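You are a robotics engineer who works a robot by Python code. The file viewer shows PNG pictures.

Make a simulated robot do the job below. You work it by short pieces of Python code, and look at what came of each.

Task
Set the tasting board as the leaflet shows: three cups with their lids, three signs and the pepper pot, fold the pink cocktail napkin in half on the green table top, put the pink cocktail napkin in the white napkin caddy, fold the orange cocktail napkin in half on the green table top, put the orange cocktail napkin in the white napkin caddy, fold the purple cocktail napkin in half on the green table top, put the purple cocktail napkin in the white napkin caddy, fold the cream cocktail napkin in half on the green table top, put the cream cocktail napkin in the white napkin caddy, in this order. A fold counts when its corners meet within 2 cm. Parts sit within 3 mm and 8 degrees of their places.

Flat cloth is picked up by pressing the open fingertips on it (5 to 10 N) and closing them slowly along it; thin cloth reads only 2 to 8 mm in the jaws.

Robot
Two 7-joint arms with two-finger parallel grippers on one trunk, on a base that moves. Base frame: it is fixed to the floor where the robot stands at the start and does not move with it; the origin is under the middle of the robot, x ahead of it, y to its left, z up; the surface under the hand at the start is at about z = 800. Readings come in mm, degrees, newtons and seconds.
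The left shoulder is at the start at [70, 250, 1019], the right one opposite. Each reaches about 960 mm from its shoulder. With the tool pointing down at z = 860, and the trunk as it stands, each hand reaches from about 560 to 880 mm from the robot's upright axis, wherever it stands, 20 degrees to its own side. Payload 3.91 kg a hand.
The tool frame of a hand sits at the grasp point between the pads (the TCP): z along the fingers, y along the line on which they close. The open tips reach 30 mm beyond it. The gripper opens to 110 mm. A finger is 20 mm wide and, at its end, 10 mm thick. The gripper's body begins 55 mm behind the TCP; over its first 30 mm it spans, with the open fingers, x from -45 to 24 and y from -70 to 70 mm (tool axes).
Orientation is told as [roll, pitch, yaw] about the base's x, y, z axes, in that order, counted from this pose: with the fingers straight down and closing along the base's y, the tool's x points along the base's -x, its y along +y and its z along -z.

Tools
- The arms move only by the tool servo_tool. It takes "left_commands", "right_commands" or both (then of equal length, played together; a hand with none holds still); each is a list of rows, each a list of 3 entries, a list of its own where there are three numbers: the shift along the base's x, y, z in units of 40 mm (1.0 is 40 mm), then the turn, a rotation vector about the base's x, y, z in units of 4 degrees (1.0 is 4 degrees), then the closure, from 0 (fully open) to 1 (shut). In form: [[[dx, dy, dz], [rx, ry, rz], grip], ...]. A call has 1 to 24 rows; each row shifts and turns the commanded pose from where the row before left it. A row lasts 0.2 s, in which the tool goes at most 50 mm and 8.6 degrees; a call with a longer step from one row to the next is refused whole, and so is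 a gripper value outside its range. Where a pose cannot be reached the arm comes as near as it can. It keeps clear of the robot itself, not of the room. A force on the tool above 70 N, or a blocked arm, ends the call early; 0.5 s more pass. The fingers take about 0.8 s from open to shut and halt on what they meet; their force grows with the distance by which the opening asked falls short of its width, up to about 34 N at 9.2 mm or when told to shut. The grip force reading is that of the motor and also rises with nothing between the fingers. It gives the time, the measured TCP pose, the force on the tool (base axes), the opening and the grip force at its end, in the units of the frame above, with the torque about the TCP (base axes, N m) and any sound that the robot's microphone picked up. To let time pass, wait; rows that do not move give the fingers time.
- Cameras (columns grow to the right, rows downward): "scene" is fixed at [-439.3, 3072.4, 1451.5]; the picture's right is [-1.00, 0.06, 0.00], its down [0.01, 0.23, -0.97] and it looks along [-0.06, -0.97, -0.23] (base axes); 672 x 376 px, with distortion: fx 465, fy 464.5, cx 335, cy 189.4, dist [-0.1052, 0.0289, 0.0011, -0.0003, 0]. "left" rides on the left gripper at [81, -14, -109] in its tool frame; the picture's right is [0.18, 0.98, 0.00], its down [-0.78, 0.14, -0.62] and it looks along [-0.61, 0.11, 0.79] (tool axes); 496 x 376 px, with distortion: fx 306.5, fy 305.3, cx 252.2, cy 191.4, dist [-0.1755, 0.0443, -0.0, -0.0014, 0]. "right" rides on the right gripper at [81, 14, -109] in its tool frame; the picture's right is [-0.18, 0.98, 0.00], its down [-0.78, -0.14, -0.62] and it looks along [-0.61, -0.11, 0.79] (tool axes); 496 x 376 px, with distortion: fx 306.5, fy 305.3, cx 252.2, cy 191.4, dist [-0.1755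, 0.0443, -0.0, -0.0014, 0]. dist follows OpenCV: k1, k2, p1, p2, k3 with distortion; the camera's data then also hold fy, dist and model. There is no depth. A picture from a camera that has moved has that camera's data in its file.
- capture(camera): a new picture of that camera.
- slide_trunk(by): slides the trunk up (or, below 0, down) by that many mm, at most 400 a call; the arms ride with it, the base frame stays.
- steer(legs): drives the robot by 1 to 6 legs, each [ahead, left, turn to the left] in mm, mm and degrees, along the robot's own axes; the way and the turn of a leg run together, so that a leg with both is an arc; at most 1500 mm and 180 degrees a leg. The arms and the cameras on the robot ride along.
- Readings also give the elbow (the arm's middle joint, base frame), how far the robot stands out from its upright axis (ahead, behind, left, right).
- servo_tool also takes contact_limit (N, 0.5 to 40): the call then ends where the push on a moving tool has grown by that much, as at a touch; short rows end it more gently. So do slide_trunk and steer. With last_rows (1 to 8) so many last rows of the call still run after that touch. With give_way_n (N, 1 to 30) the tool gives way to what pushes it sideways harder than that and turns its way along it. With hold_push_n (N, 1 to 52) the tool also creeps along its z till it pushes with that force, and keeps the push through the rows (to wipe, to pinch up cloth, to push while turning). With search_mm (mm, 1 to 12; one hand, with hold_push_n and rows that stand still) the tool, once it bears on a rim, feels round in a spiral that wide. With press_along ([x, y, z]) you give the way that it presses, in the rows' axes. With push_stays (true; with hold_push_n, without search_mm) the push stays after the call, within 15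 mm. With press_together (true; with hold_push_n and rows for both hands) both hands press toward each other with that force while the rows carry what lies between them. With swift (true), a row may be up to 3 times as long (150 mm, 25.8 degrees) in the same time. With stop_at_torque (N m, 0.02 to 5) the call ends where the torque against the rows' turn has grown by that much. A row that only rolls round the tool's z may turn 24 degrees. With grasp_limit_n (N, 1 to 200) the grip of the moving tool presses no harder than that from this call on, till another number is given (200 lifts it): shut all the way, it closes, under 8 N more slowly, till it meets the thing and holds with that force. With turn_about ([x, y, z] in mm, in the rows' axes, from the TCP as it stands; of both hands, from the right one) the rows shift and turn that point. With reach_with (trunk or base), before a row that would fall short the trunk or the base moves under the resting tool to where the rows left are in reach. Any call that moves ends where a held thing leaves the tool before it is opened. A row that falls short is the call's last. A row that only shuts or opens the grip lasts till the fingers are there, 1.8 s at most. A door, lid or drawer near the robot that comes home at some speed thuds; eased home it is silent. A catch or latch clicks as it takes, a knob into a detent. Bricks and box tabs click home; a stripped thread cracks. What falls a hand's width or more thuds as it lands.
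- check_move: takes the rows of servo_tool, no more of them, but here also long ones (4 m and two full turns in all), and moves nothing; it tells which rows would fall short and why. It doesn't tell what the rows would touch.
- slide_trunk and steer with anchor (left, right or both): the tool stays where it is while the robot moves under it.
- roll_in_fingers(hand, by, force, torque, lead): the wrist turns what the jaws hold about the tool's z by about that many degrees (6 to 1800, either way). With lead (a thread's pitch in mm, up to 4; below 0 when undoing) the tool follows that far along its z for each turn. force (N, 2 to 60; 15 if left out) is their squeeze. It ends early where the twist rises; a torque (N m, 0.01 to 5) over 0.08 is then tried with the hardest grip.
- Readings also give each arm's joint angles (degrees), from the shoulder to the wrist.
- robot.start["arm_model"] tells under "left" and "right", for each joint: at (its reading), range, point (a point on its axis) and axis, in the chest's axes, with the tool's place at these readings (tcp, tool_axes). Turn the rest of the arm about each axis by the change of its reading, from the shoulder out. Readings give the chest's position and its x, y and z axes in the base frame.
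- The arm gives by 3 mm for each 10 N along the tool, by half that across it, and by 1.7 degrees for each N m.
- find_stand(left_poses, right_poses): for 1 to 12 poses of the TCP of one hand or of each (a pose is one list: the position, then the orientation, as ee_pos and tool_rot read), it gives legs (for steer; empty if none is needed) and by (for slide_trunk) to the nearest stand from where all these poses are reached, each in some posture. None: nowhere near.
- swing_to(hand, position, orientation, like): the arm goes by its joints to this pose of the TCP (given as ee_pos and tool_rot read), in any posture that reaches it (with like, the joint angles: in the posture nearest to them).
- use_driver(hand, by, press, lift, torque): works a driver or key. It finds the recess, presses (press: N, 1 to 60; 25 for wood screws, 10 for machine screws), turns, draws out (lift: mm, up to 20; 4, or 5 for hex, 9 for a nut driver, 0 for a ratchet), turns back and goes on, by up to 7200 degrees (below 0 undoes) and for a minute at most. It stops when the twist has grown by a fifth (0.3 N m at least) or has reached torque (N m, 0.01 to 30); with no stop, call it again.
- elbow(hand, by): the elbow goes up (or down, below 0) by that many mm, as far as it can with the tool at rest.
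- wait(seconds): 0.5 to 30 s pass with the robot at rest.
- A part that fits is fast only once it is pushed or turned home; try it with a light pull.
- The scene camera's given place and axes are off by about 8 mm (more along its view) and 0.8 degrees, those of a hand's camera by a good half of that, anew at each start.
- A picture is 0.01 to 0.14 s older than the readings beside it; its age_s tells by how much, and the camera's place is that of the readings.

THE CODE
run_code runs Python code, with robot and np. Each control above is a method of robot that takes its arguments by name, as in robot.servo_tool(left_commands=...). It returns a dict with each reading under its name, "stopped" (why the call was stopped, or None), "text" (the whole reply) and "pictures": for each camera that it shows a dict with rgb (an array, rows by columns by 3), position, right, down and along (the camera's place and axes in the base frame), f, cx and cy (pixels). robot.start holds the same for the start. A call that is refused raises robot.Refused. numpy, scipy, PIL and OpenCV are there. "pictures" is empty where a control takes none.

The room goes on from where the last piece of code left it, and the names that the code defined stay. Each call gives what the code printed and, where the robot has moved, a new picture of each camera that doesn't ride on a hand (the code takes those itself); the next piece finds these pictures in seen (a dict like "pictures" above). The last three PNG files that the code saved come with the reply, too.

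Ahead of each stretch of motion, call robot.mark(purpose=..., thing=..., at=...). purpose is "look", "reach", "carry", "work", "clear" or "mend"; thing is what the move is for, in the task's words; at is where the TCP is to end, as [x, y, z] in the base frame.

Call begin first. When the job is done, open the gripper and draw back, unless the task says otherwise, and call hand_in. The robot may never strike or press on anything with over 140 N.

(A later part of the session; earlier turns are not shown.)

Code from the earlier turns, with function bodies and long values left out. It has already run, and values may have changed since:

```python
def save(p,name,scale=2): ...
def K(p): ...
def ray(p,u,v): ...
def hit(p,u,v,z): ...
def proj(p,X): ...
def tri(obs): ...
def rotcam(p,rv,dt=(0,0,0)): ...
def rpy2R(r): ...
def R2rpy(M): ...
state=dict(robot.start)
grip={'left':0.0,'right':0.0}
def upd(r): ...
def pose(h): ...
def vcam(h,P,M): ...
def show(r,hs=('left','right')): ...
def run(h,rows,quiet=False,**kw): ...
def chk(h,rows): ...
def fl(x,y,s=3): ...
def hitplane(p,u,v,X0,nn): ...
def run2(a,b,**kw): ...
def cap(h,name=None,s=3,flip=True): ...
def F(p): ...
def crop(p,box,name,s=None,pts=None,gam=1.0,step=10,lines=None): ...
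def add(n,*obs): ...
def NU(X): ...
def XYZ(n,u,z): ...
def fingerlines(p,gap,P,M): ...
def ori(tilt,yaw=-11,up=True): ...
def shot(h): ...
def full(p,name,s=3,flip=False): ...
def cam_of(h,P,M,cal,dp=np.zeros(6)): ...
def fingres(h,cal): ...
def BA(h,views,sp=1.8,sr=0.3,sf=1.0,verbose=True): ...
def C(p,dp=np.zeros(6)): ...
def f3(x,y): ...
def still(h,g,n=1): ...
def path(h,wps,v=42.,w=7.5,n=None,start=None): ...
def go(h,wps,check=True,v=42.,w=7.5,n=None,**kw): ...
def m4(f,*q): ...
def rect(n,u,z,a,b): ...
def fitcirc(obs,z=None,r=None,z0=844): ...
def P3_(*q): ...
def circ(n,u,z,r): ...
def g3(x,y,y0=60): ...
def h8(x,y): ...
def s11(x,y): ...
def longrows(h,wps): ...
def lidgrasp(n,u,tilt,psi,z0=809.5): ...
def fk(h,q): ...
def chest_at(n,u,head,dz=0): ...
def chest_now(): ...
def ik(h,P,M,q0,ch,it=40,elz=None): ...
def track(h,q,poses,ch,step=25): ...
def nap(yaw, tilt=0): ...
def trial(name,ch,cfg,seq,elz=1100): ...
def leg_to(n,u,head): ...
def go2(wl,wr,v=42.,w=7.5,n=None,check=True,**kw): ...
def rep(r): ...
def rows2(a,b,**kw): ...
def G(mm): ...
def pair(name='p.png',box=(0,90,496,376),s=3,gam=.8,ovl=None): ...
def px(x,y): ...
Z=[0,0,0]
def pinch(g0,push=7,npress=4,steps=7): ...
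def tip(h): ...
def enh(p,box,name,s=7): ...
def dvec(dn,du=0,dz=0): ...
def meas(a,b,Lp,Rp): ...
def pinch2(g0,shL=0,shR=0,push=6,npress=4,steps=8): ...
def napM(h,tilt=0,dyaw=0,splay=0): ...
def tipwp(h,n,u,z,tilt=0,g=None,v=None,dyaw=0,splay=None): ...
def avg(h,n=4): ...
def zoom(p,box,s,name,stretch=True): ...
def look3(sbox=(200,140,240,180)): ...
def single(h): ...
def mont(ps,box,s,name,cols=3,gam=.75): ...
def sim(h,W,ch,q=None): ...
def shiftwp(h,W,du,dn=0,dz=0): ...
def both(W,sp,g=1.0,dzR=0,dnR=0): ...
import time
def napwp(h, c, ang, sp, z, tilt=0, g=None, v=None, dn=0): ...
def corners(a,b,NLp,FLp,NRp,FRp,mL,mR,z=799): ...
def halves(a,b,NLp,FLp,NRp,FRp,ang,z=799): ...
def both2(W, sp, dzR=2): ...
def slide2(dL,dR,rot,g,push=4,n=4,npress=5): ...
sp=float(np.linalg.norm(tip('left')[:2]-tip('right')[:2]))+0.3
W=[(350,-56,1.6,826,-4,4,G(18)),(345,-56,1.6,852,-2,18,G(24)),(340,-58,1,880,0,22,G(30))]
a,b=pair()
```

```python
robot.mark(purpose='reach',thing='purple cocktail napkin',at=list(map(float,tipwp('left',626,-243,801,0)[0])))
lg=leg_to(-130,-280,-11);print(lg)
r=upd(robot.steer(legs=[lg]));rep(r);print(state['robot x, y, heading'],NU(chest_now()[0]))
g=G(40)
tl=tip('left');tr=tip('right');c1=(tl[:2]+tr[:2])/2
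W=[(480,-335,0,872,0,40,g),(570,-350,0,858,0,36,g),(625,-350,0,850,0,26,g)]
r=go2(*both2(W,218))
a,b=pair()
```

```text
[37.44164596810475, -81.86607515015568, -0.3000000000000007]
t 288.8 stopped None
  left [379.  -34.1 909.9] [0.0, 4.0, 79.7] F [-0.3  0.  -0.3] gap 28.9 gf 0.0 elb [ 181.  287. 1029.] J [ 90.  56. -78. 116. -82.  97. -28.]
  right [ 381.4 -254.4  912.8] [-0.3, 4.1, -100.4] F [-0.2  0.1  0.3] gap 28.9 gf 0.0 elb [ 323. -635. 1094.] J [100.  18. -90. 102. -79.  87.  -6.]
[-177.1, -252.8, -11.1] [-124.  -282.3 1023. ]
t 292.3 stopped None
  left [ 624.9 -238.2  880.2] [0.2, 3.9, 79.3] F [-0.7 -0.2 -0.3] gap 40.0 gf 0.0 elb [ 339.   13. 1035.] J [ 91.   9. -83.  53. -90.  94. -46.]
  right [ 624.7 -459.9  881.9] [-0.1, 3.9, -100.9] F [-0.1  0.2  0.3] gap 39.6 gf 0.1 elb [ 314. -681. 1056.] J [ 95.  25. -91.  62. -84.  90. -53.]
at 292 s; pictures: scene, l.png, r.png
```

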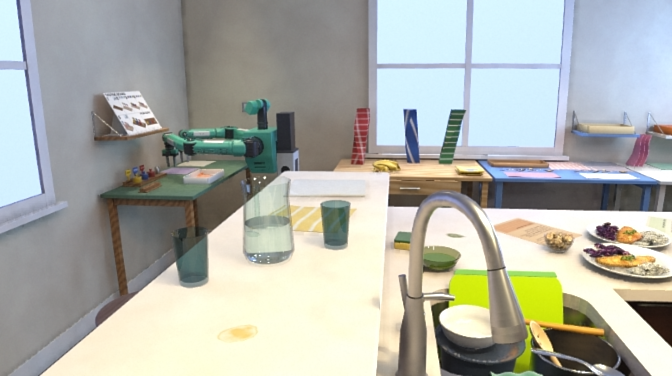

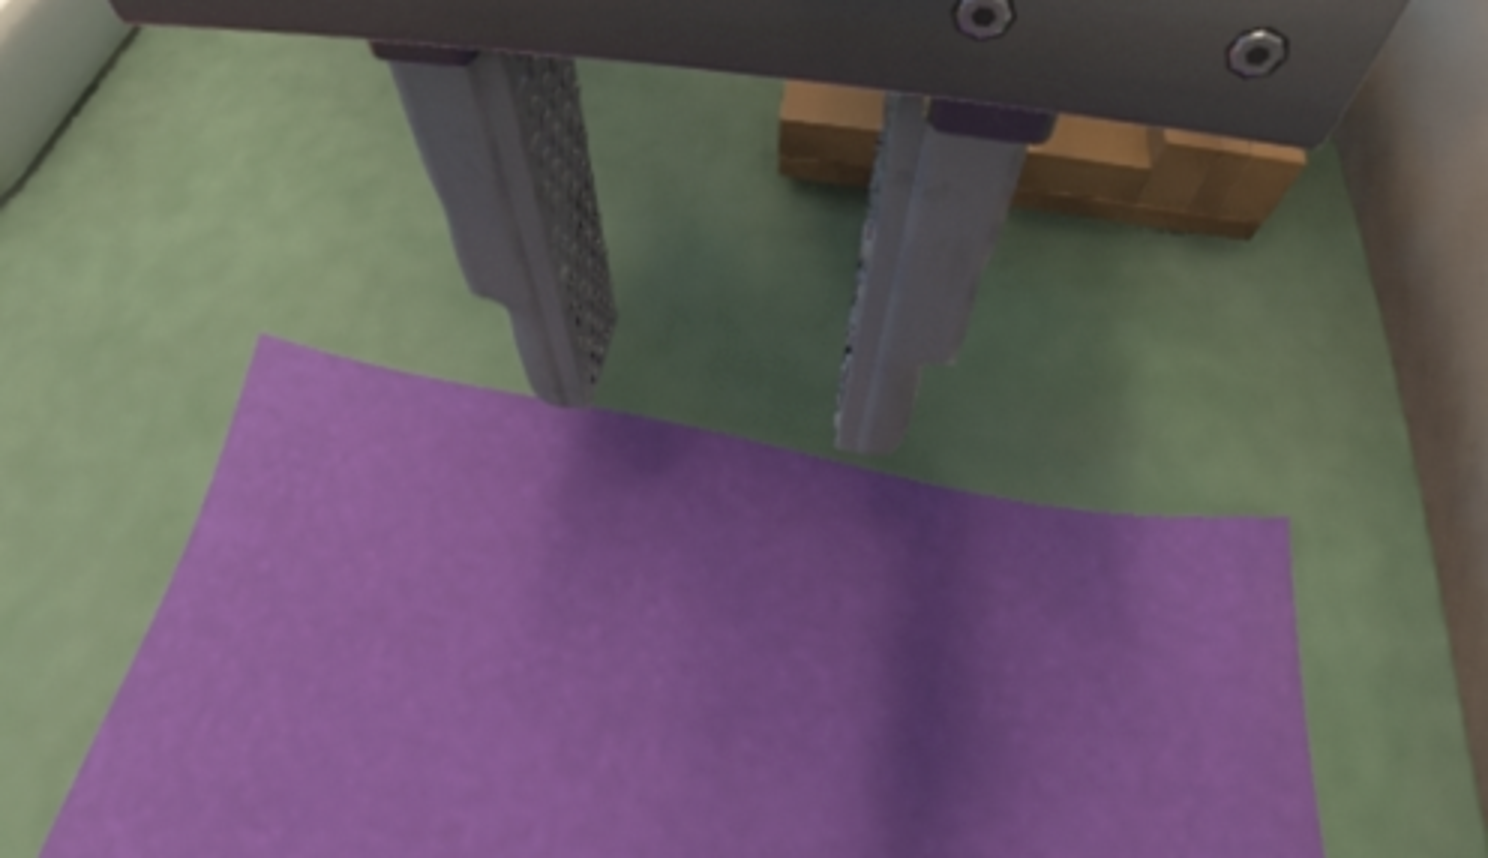

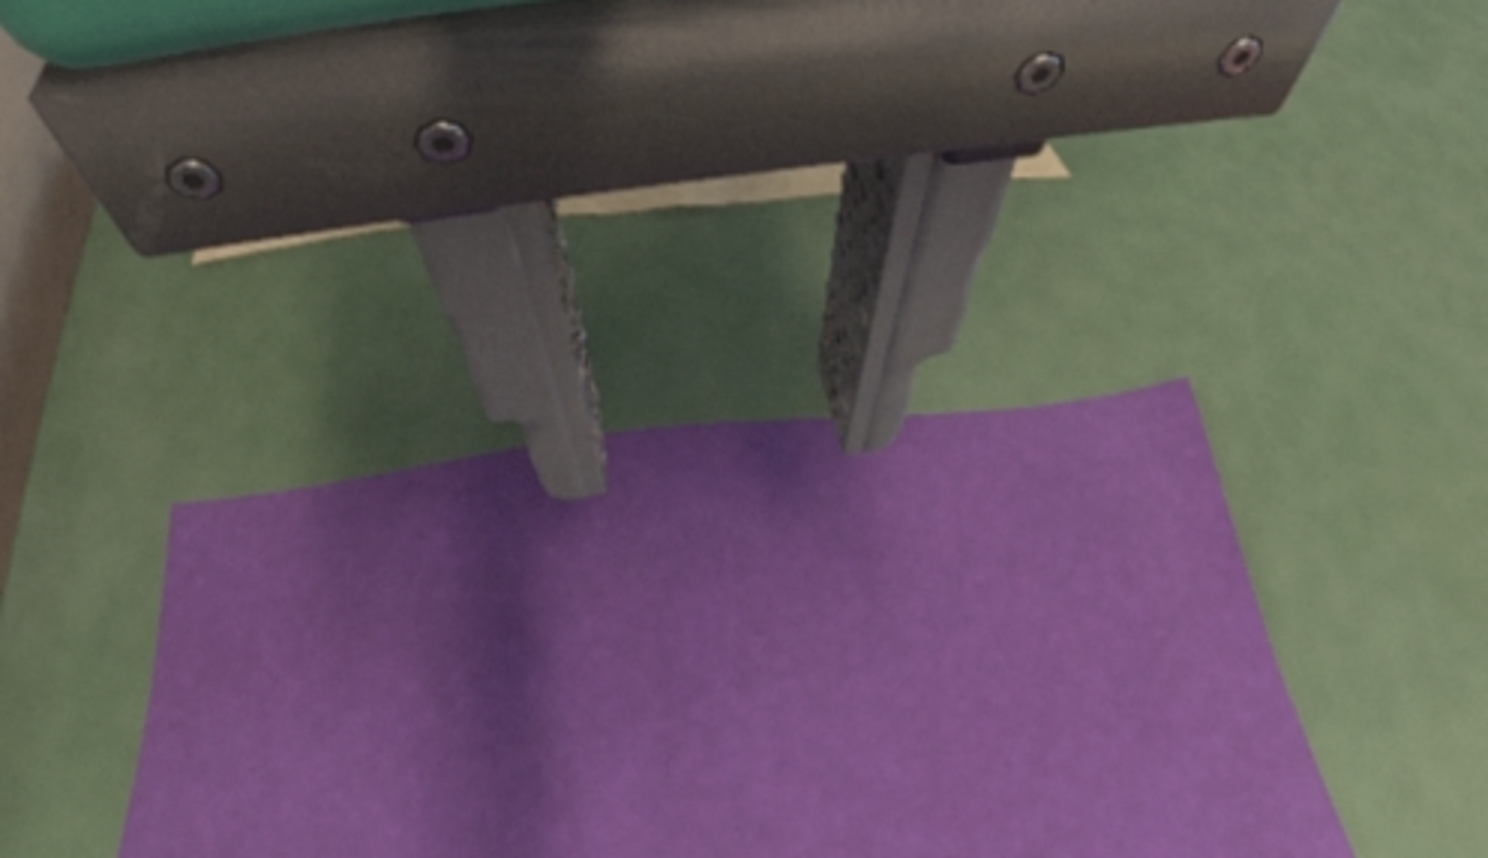

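```python
mL,mR,ang=corners(a,b,(260,334),(1288,519),(1188,378),(173,506),(720,433),(720,423))
meas(a,b,[],[('cream NL',(1070,176),799),('cream FL',(191,265),799)])
```

```text
NL [ 500.7 -221.5] FL [ 749.5 -228.6] NR [ 499.2 -473.6] FR [ 753.  -480.4] sides 248.9 253.9 252.1 251.8
mid L [ 625.1 -225.1] edge [ 620.7 -226.9] mid R [ 626.1 -477. ] edge [ 619.6 -482.8] angle 0.2 len 251.9
R cream NL [ 504.8 -543.5  799. ]
R cream FL [ 758.9 -553.3  799. ]
at 292 s; pictures: none, as the robot has not moved
```

```python
c=(627.4,-354.5);ang=-0.9;sp=214;g=G(40)
r=go2([napwp('left',c,ang,sp,820,0,g,22),napwp('left',c,ang,sp,803,0,g,10)],[napwp('right',c,ang,sp,822,0,g,22),napwp('right',c,ang,sp,805,0,g,10)])
r=pinch2(40,0.7,0.7,push=7,npress=4,steps=7)
a,b=pair()
print(tip('left'),tip('right'))
```

```text
t 293.8 stopped None
  left [ 628.8 -244.8  832.7] [-0.1, 4.3, 78.0] F [-0.4 -0.1 -0.4] gap 40.0 gf 0.0 elb [ 339.    7. 1011.] J [ 88.   8. -84.  52. -92.  90. -48.]
  right [ 625.7 -463.6  835.2] [0.2, 4.1, -102.1] F [-0.2  0.2  0.4] gap 39.6 gf 0.1 elb [ 312. -685. 1033.] J [ 91.  25. -92.  62. -85.  86. -52.]
t 296.7 stopped None
  left [ 628.7 -246.2  829.2] [0.0, 4.0, 78.0] F [-2.2 -0.7  6.4] gap 1.9 gf 33.9 elb [ 340.    3. 1009.] J [ 88.   8. -85.  51. -92.  89. -48.]
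  right [ 626.1 -463.1  833.5] [0.4, 4.2, -102.2] F [-0.2  0.1  7.6] gap 1.9 gf 31.4 elb [ 313. -684. 1031.] J [ 91.  25. -92.  62. -86.  86. -52.]
[ 628.7 -248.2  799.3] [ 626.3 -461.   803.6]
at 297 s; pictures: scene, l.png, r.png
```

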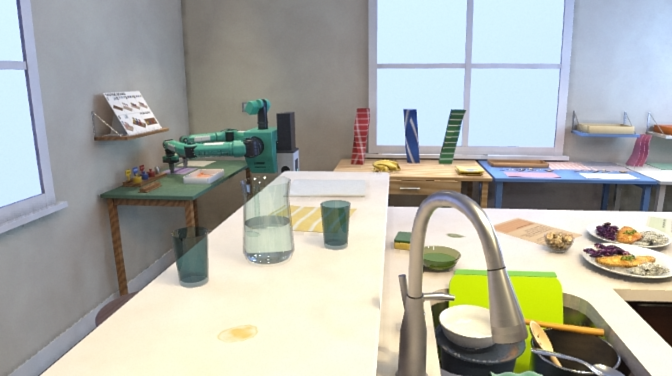

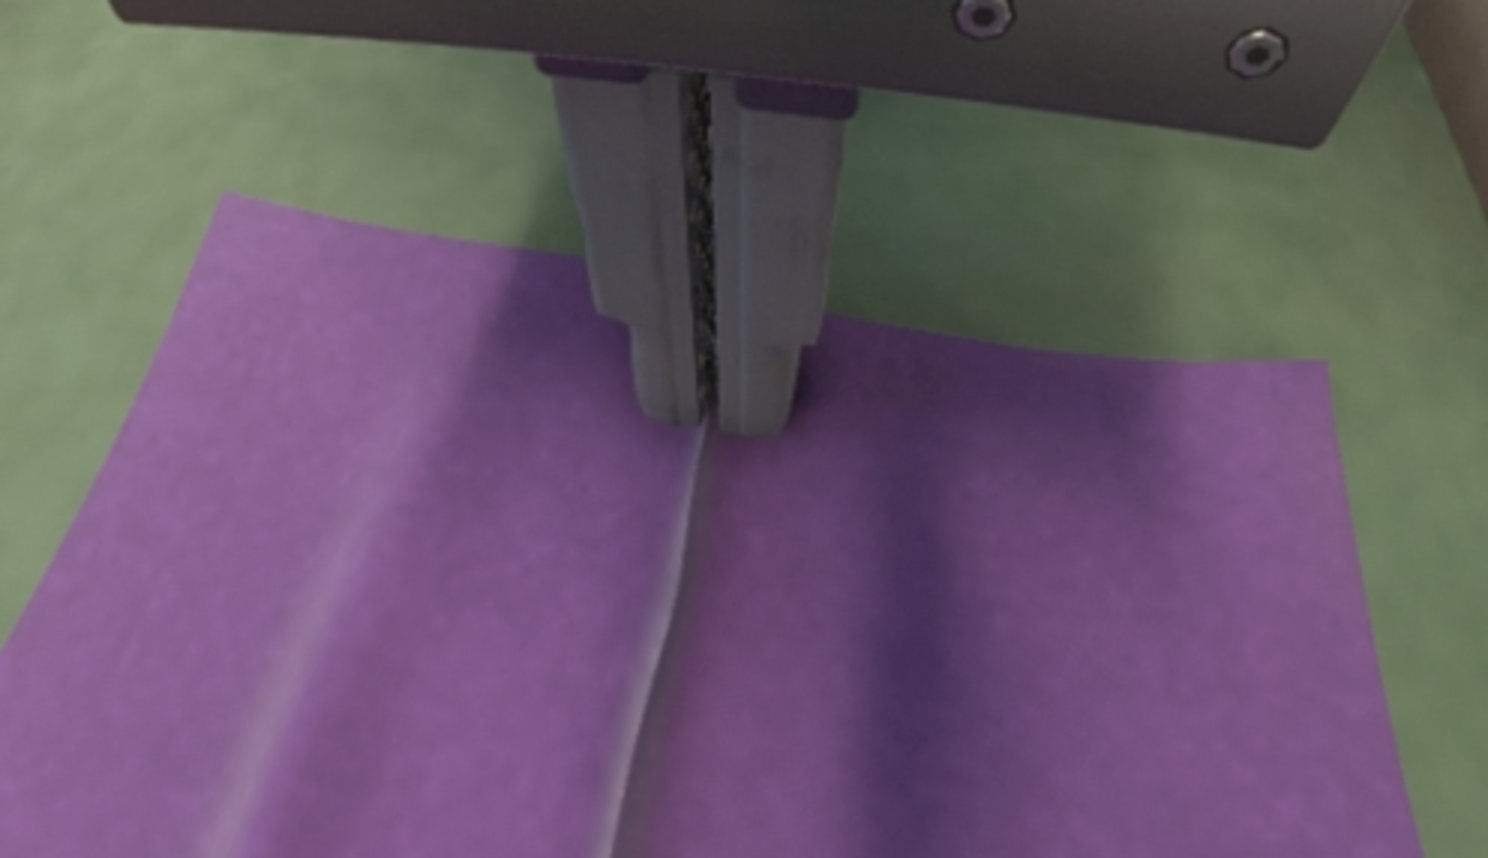

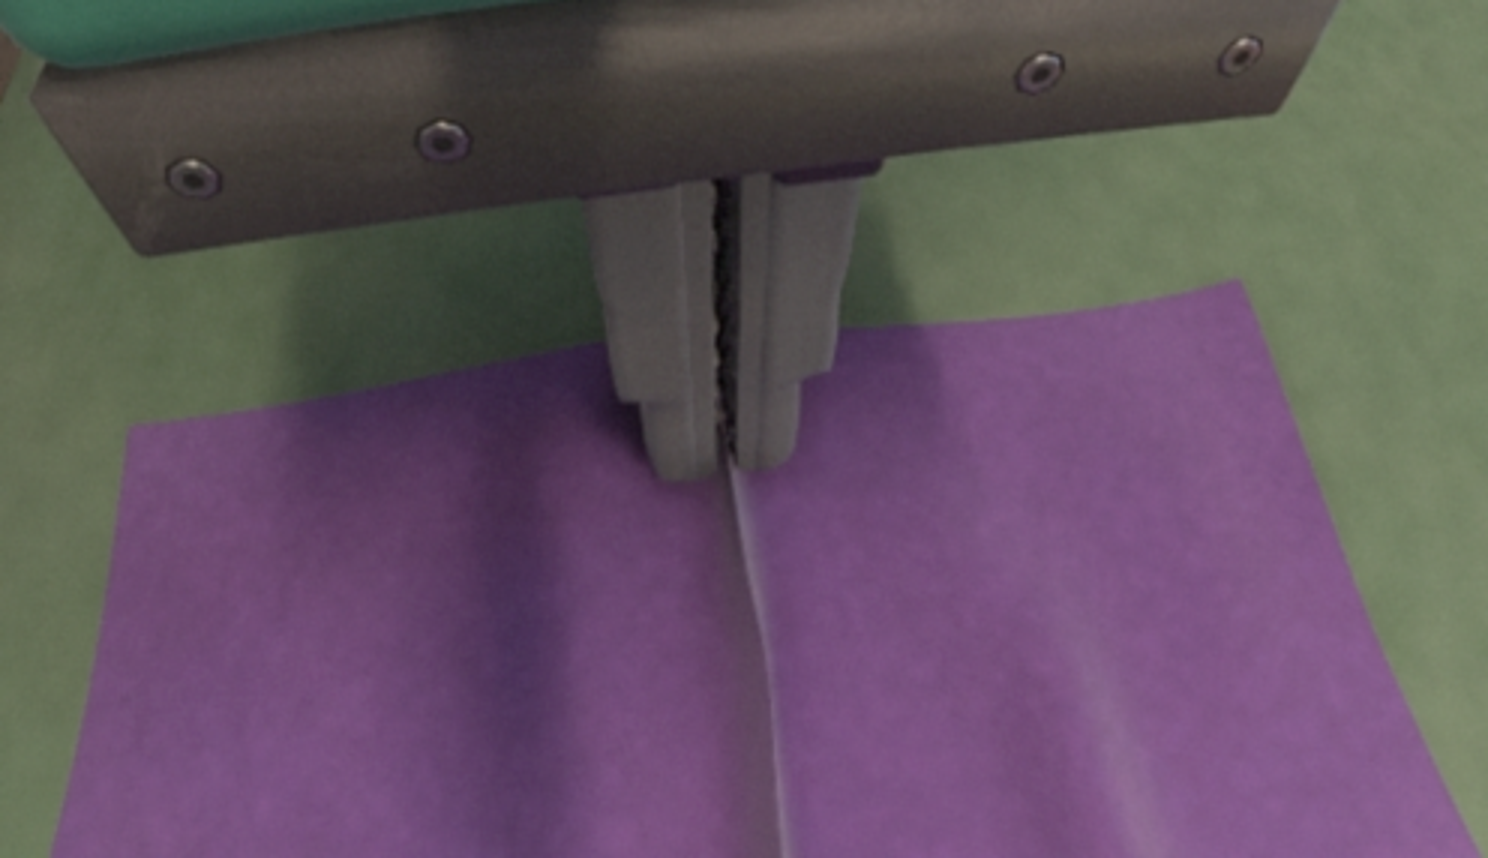

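```python
print(state.get('time'),tip('left'),tip('right'),state['left_finger_gap'],state['right_finger_gap'],grip)
halves(a,b,(223,191),(1326,360),(1241,279),(130,428),ang)
```

```text
296.7 [ 628.7 -248.2  799.3] [ 626.3 -461.   803.6] 1.9 1.9 {'left': 1.0, 'right': 1.0}
NL [ 518.2 -220.7] across -111.0 along 25.8
FL [ 736.8 -229.3] across 107.8 along 20.6
NR [ 511.8 -472.9] across -114.4 along -13.7
FR [ 738.  -481.8] across 111.9 along -19.1
at 297 s; pictures: none, as the robot has not moved
```

```python
robot.mark(purpose='work',thing='fold the purple cocktail napkin',at=list(map(float,tipwp('left',352,-263,813,10)[0])))
c0=(tip('left')[:2]+tip('right')[:2])/2;sp=float(np.linalg.norm(tip('left')[:2]-tip('right')[:2]))+0.3;print(c0,sp)
W=[(c0[0]-3,c0[1],-0.7,826,0,14),(548,-370,-0.3,908,0,24),(522,-371,0,940,0,22),(514,-371,0,938,0,12)]
r=go2(*both2(W,sp,dzR=3))
time.sleep(0.8)
a,b=pair()
print(tip('left'),tip('right'))
```

```text
[ 627.5 -354.6] 213.01978398981097
t 299.4 stopped None
  left [ 514.9 -262.7  963.7] [-0.3, 4.0, 79.0] F [-0.1 -1.5 -0.1] gap 1.9 gf 34.1 elb [ 327.   63. 1070.] J [ 96.  16. -79.  78. -85. 100. -27.]
  right [ 514.7 -480.1  967.1] [-0.2, 3.9, -100.8] F [-0.1  1.4  0.3] gap 1.9 gf 31.8 elb [ 265. -760. 1090.] J [101.  38. -87.  87. -79.  97. -39.]
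[ 515.  -264.8  933.8] [ 514.6 -478.1  937.2]
at 300 s; pictures: scene, l.png, r.png
```

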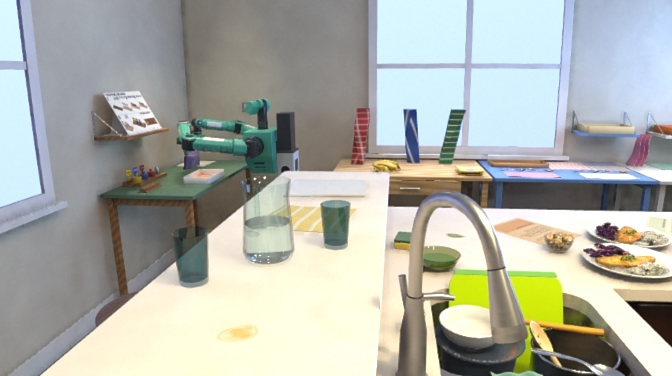

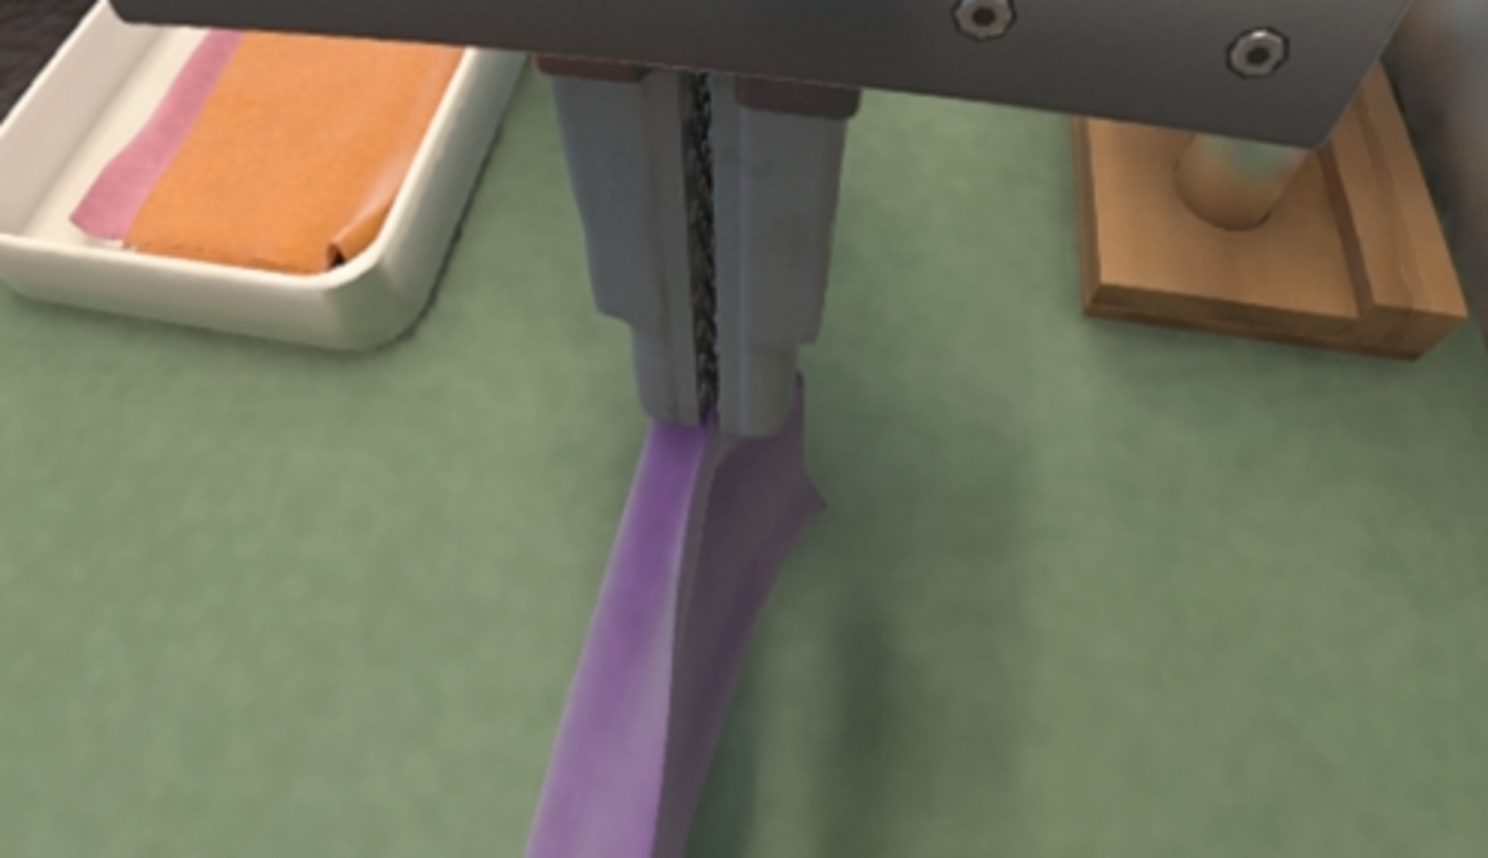

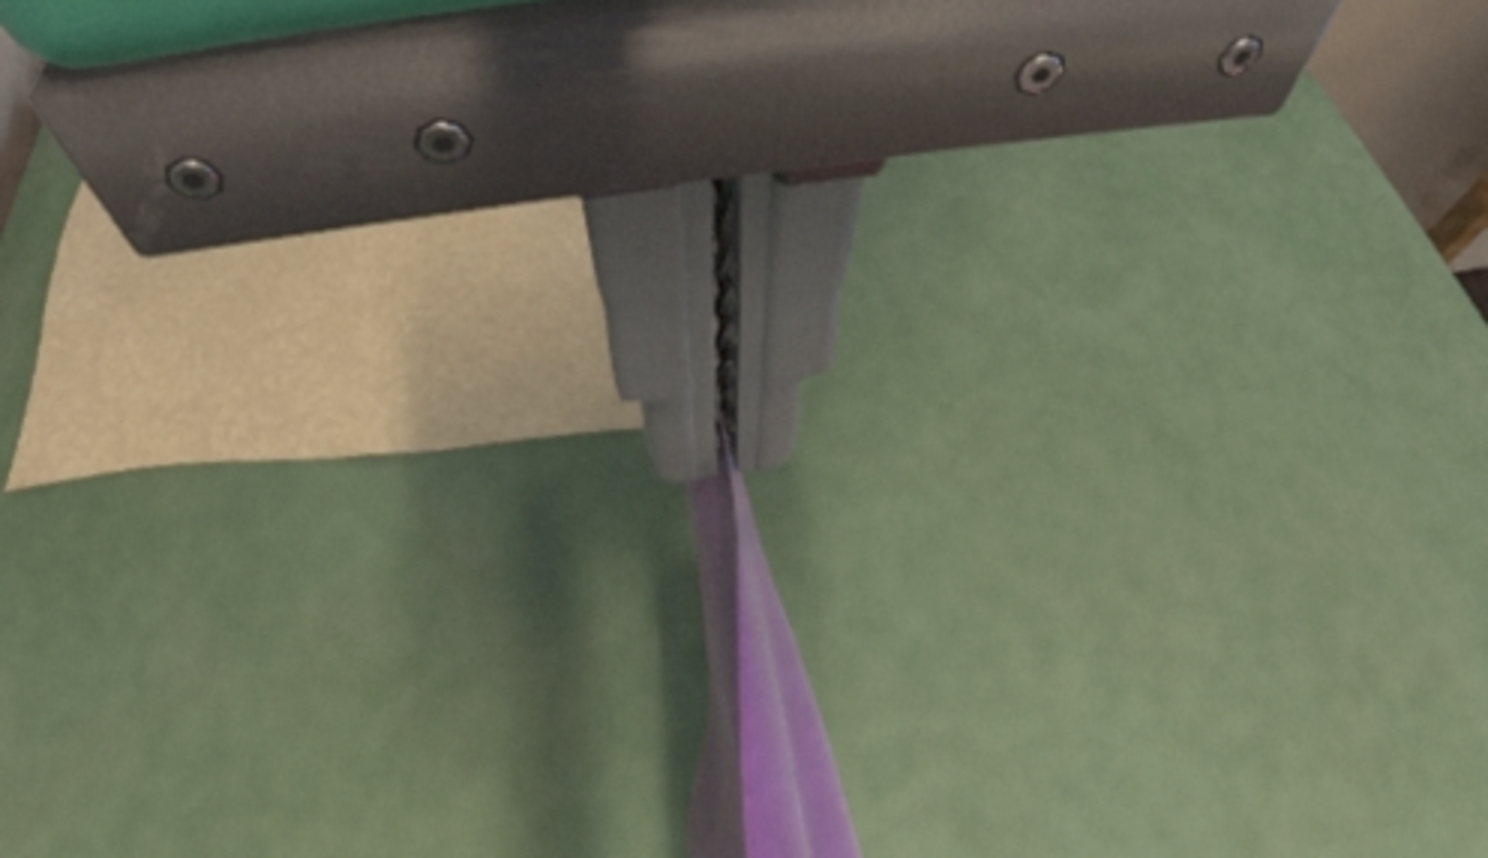

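```python
W=[(503,-371,0,917,0,10),(441,-371,0,891,3,16),(391,-371,0,852,7,22),(352,-371,0,813,10,20)]
r=go2(*both2(W,sp,dzR=3))
a,b=pair()
print(tip('left'),tip('right'))
```

```text
t 303.0 stopped None
  left [ 346.1 -262.7  843. ] [-9.8, 4.1, 78.1] F [-0.4 -1.6 -0.3] gap 1.9 gf 34.1 elb [ 309.  121. 1008.] J [  87.   25.  -86.  119. -101.   90.    2.]
  right [ 346.3 -480.1  845.4] [9.8, 3.9, -100.3] F [0.1 1.5 0.2] gap 1.9 gf 32.0 elb [ 194. -844. 1041.] J [ 94.  54. -93. 129. -96.  82. -15.]
[ 351.2 -264.9  813.5] [ 351.3 -478.   815.9]
at 303 s; pictures: scene, l.png, r.png
```

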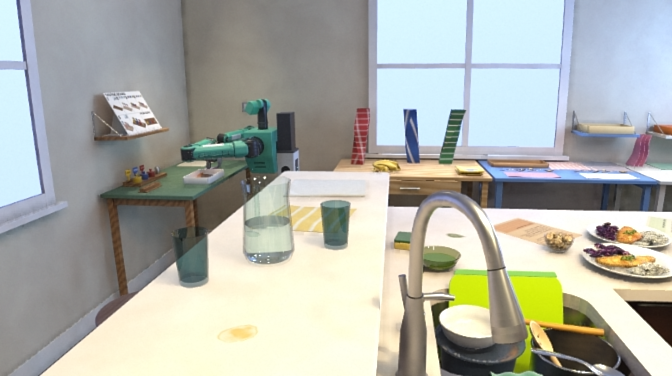

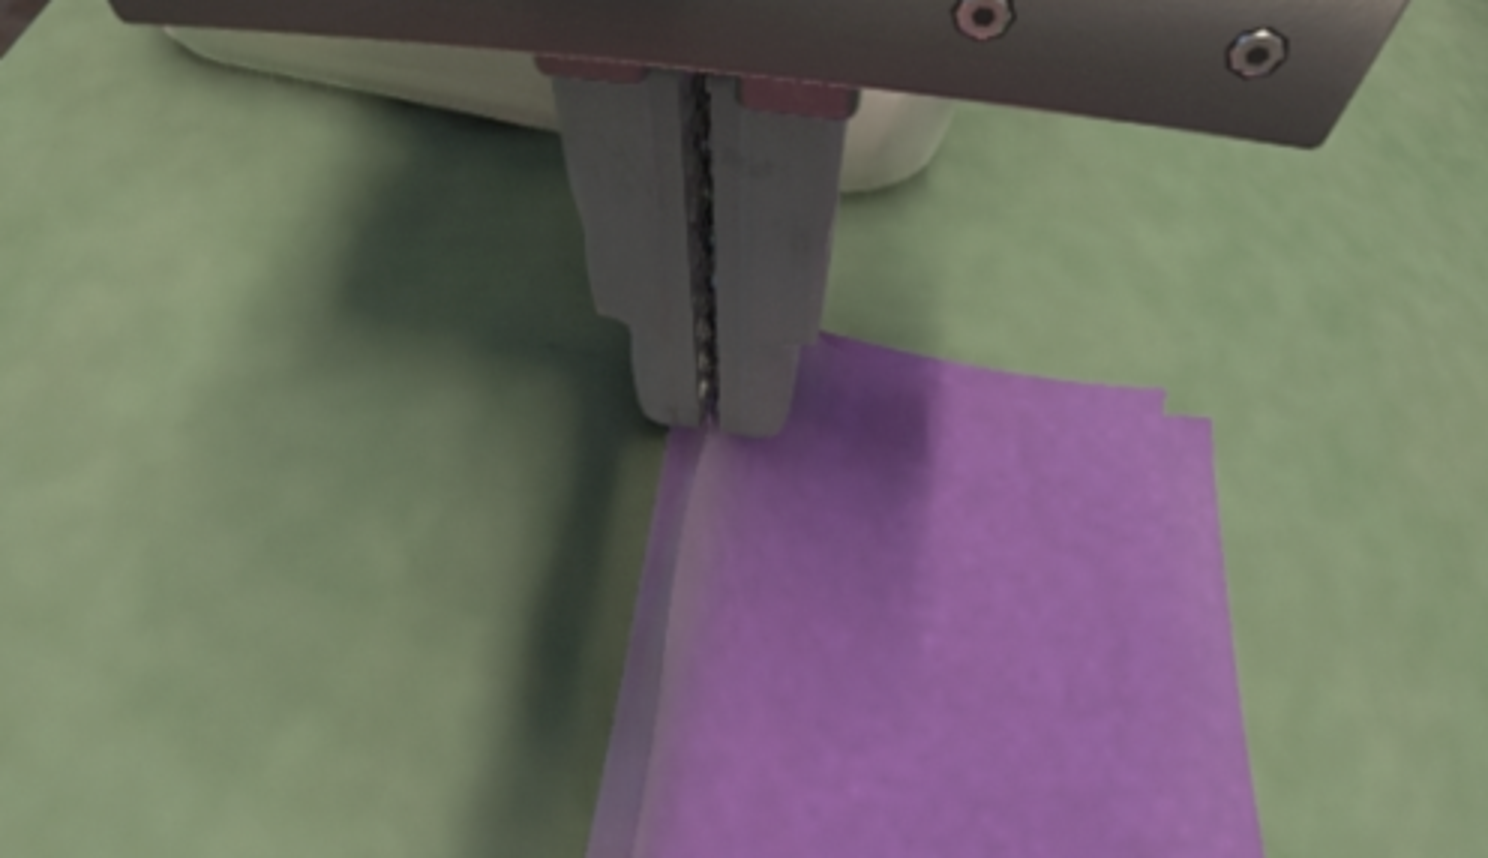

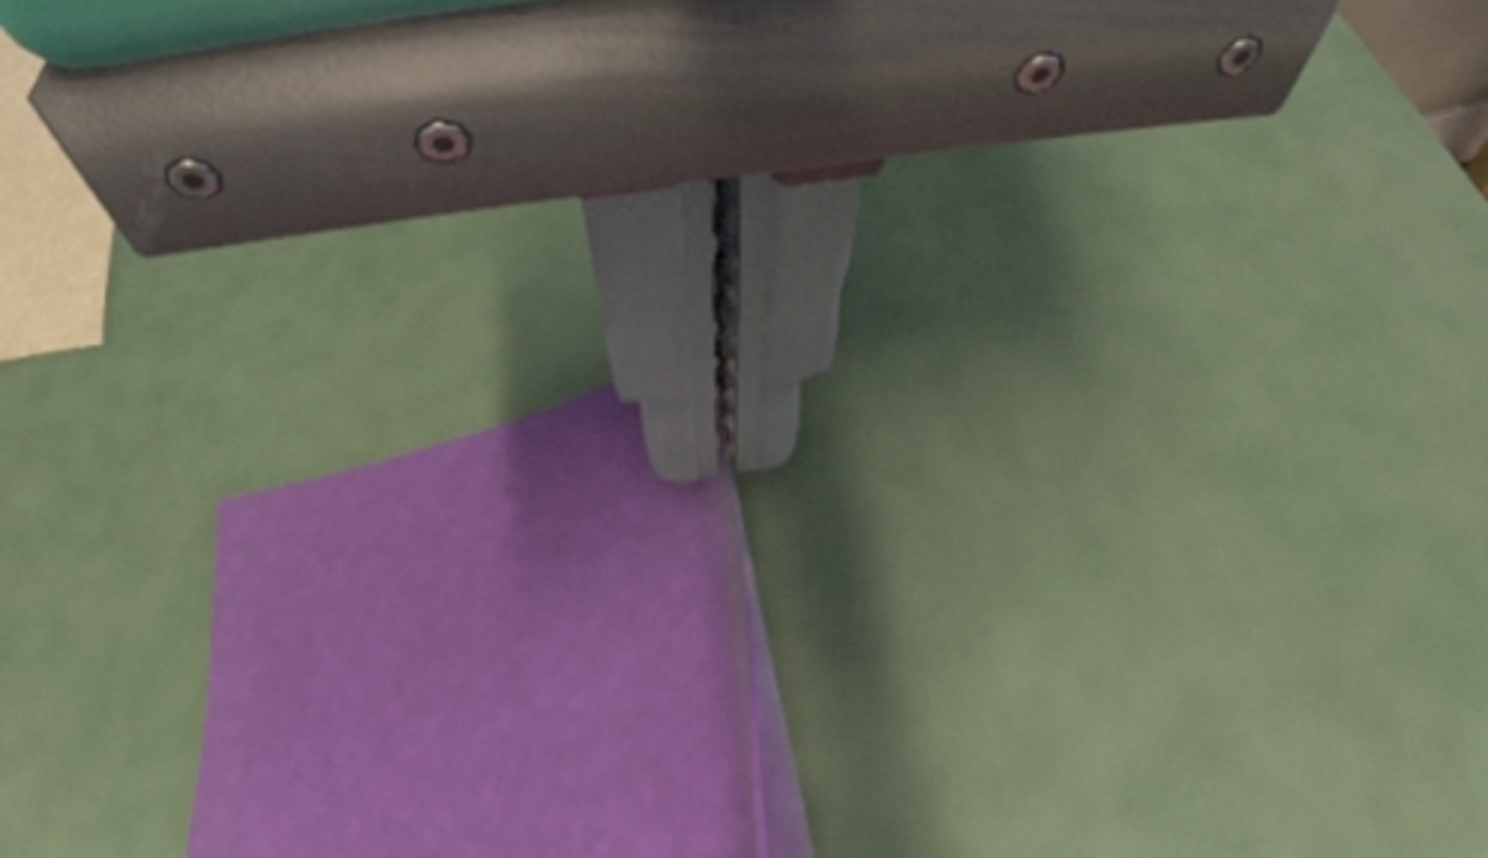

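```python
meas(a,b,[('low corner',(1165,390),799),('top corner',(1211,419),800)],[('top corner',(220,499),800)])
robot.mark(purpose='clear',thing='purple cocktail napkin',at=list(map(float,tipwp('left',348,-264,853,0)[0])))
W=[(351,-371,0,817,10,4,G(20)),(350,-371,0,836,5,18,G(27)),(348,-371,0,853,0,18,G(27))]
r=go2(*both2(W,sp+2,dzR=3))
upd(robot.wait(seconds=1.0))
a,b=pair()
```

```text
L low corner [ 443.9 -237.6  799. ]
L top corner [ 453.8 -242.7  800. ]
R top corner [ 462.3 -492.6  800. ]
t 304.6 stopped None
  left [ 348.4 -260.4  883.1] [-0.2, 4.1, 78.8] F [-0.5  0.  -0.4] gap 26.6 gf 0.2 elb [ 311.  120. 1022.] J [ 89.  25. -81. 113. -88.  94.  -2.]
  right [ 347.6 -480.3  886.1] [0.3, 4.0, -101.0] F [-0.2  0.2  0.2] gap 26.6 gf 0.0 elb [ 203. -836. 1056.] J [ 97.  52. -89. 123. -82.  89. -19.]
at 306 s; pictures: scene, l.png, r.png
```

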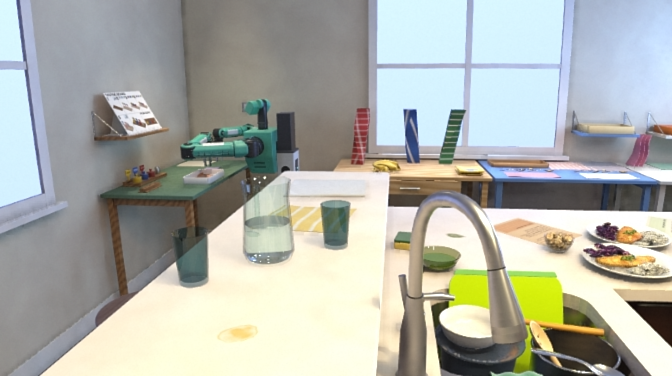

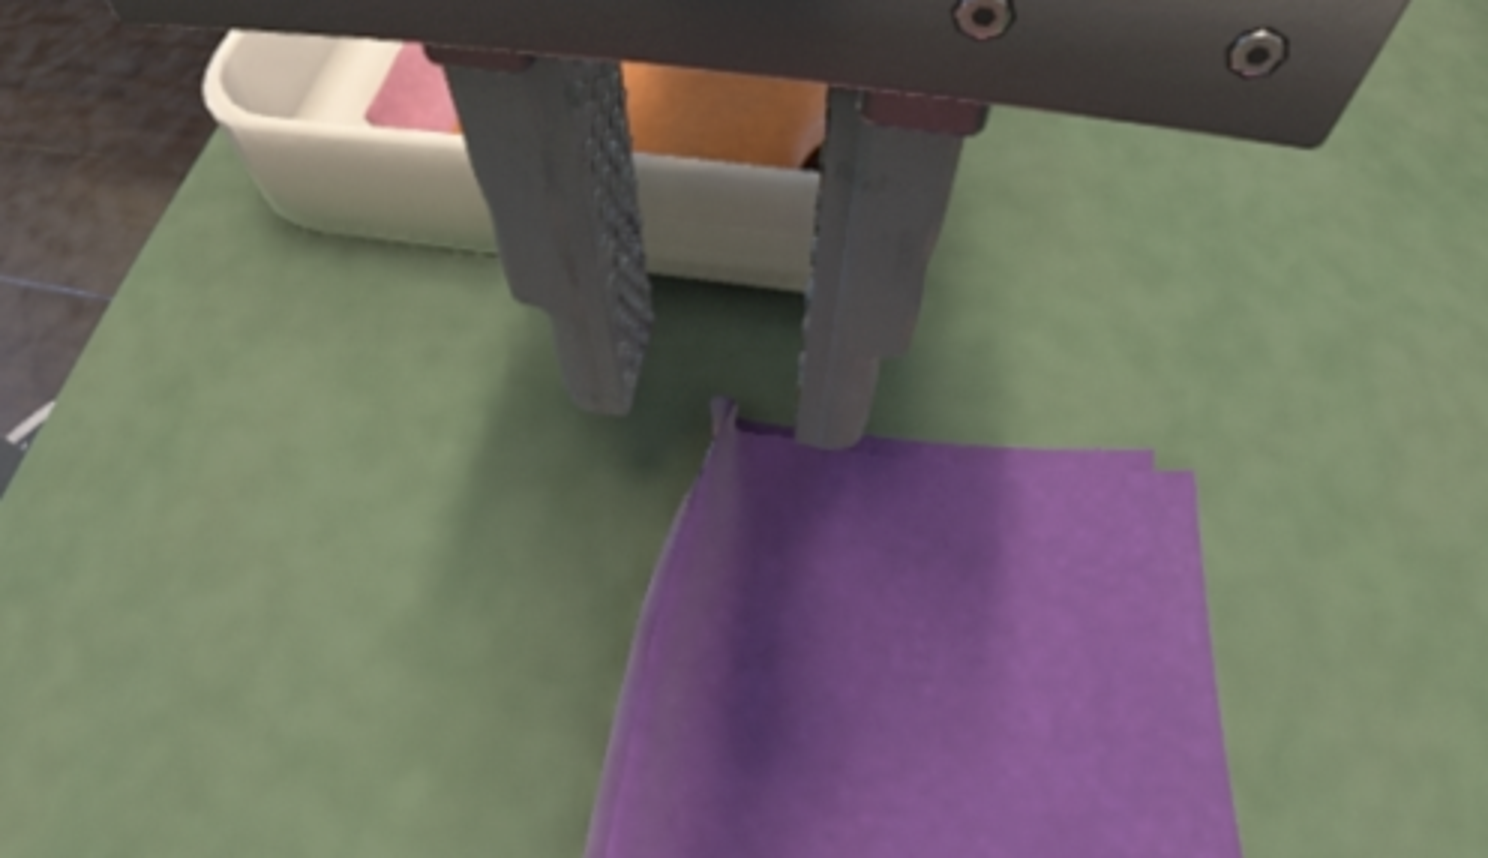

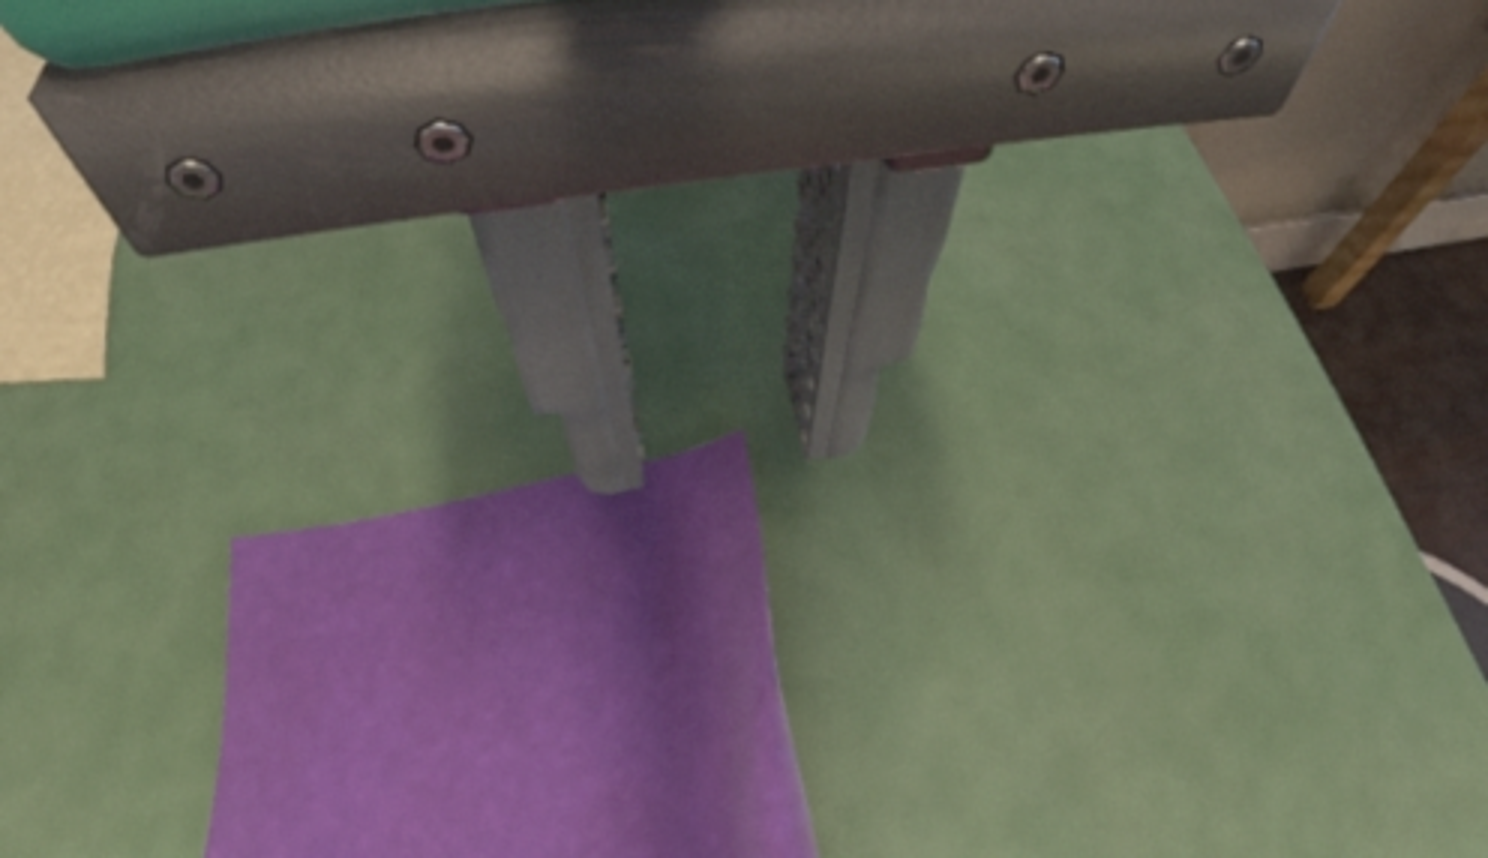

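```python
meas(a,b,[('low corner',(1153,451),799),('top corner',(1194,472),800),('ridge end',(725,398),815),('ridge1',(708,460),810),('ridge2',(690,500),810),('ridge3',(645,610),810),('ridge4',(586,850),810),('valley',(738,470),801)],
 [('top corner',(233,539),800),('crease corner',(744,432),808),('crease1',(760,540),808),('crease2',(780,690),808),('crease3',(818,850),808)])
enh(a,(180,205,330,376),'l.png',s=6);enh(b,(60,220,310,376),'r.png',s=5)
```

```text
L low corner [ 444.3 -237.4  799. ]
L top corner [ 453.4 -241.9  800. ]
L ridge end [ 345.9 -247.   815. ]
L ridge1 [ 344.4 -259.6  810. ]
L ridge2 [ 342.3 -269.   810. ]
L ridge3 [ 338. -293.  810.]
L ridge4 [ 336.7 -337.8  810. ]
L valley [ 350.4 -257.1  801. ]
R top corner [ 462.2 -492.1  800. ]
R crease corner [ 338.5 -497.2  808. ]
R crease1 [ 339.8 -471.1  808. ]
R crease2 [ 341.9 -439.   808. ]
R crease3 [ 340.9 -407.8  808. ]
l.png origin 180 205 scale 6
r.png origin 60 220 scale 5
at 306 s; pictures: l.png, r.png
```

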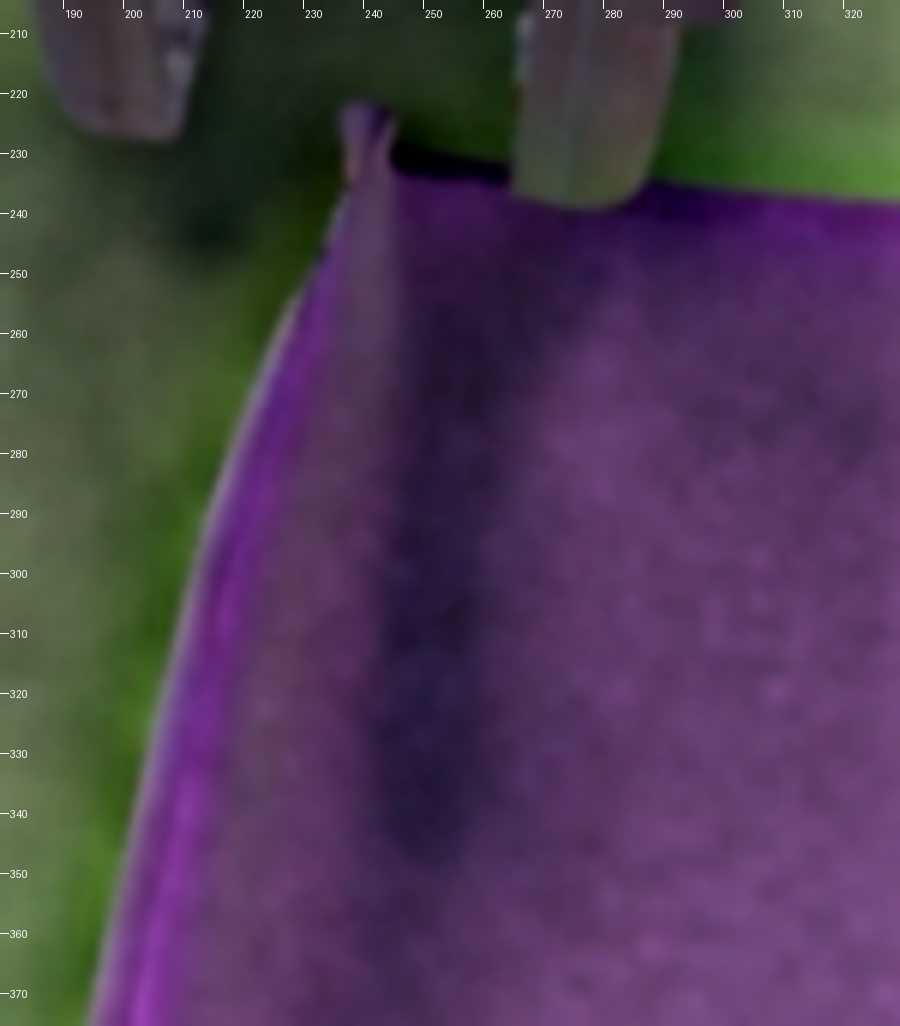

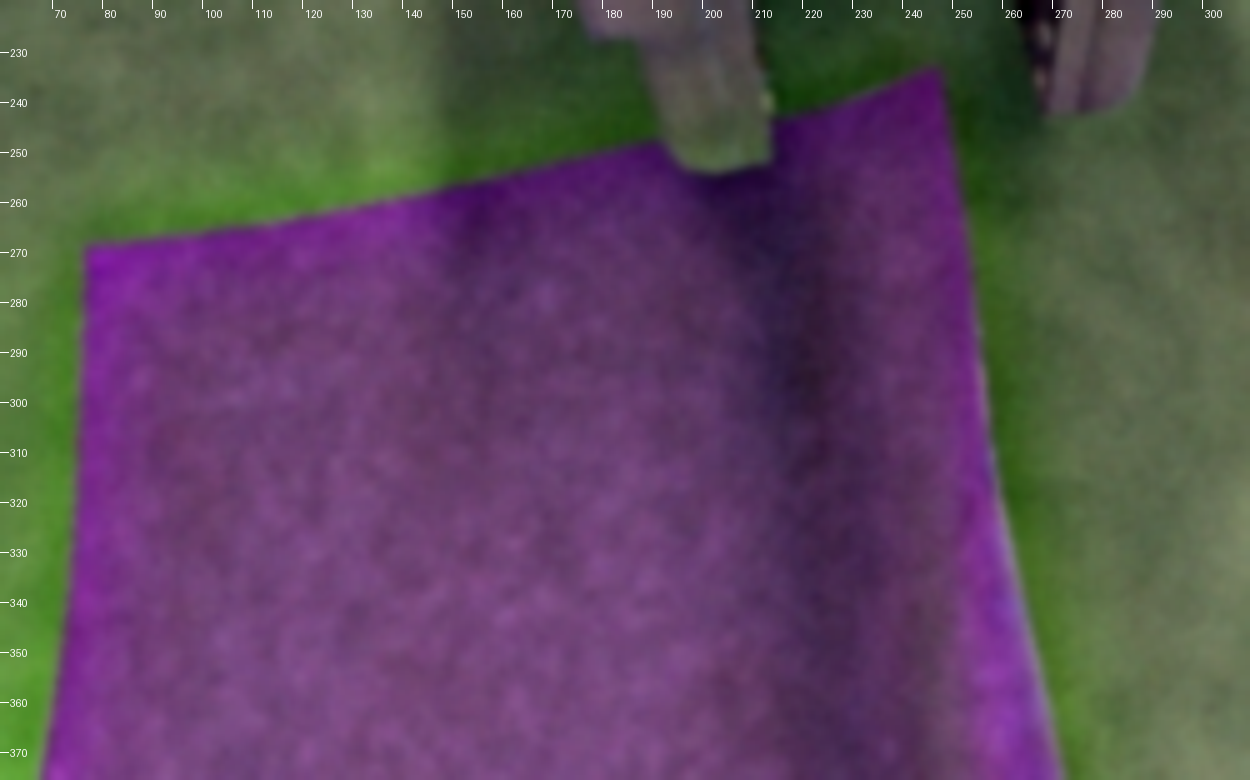

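```python
def pinch3(gL,gR,shL,shR,push=7,npress=4,steps=6):
    rows=[]
    for g0,sh in((gL,shL),(gR,shR)):
        rows.append([[Z,Z,G(g0)]]*npress+[[dvec(sh/steps),Z,G(g0*(1-(k+1)/steps))] for k in range(steps)]+[[Z,Z,1.0]]*2)
    return rows2(rows[0],rows[1],hold_push_n=push)
robot.mark(purpose='reach',thing='purple cocktail napkin',at=list(map(float,tipwp('left',345.5,-263,801,0)[0])))
r=go2([tipwp('left',345.5,-263,830,0,G(20),20),tipwp('left',345.5,-263,804,0,G(20),10)],[tipwp('right',343,-476.5,832,0,G(27),20),tipwp('right',343,-476.5,806.5,0,G(27),10)])
r=pinch3(20,27,2,4)
a,b=pair()
print(tip('left'),tip('right'))
```

```text
t 307.3 stopped None
  left [ 346.  -261.6  833.9] [0.2, 3.9, 79.1] F [-0.4 -0.3  0. ] gap 19.6 gf 0.0 elb [310. 120. 995.] J [ 85.  25. -85. 114. -93.  91.  -2.]
  right [ 343.4 -478.6  836.8] [-0.2, 3.9, -101.0] F [-0.3  0.1  0.6] gap 26.6 gf 0.0 elb [ 204. -835. 1037.] J [ 93.  52. -93. 124. -88.  85. -18.]
t 315.7 stopped None
  left [ 346.7 -261.7  830.5] [-0.1, 4.0, 79.0] F [-2.3 -0.2  8.4] gap 2.2 gf 33.4 elb [310. 120. 993.] J [ 85.  25. -85. 113. -93.  91.  -2.]
  right [ 346.3 -477.8  835. ] [-0.2, 4.3, -101.0] F [-2.6  0.4  6.2] gap 7.0 gf 7.3 elb [ 205. -834. 1034.] J [ 92.  52. -92. 123. -88.  85. -19.]
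[ 346.7 -263.7  800.6] [ 346.2 -475.5  805.1]
at 316 s; pictures: scene, l.png, r.png
```

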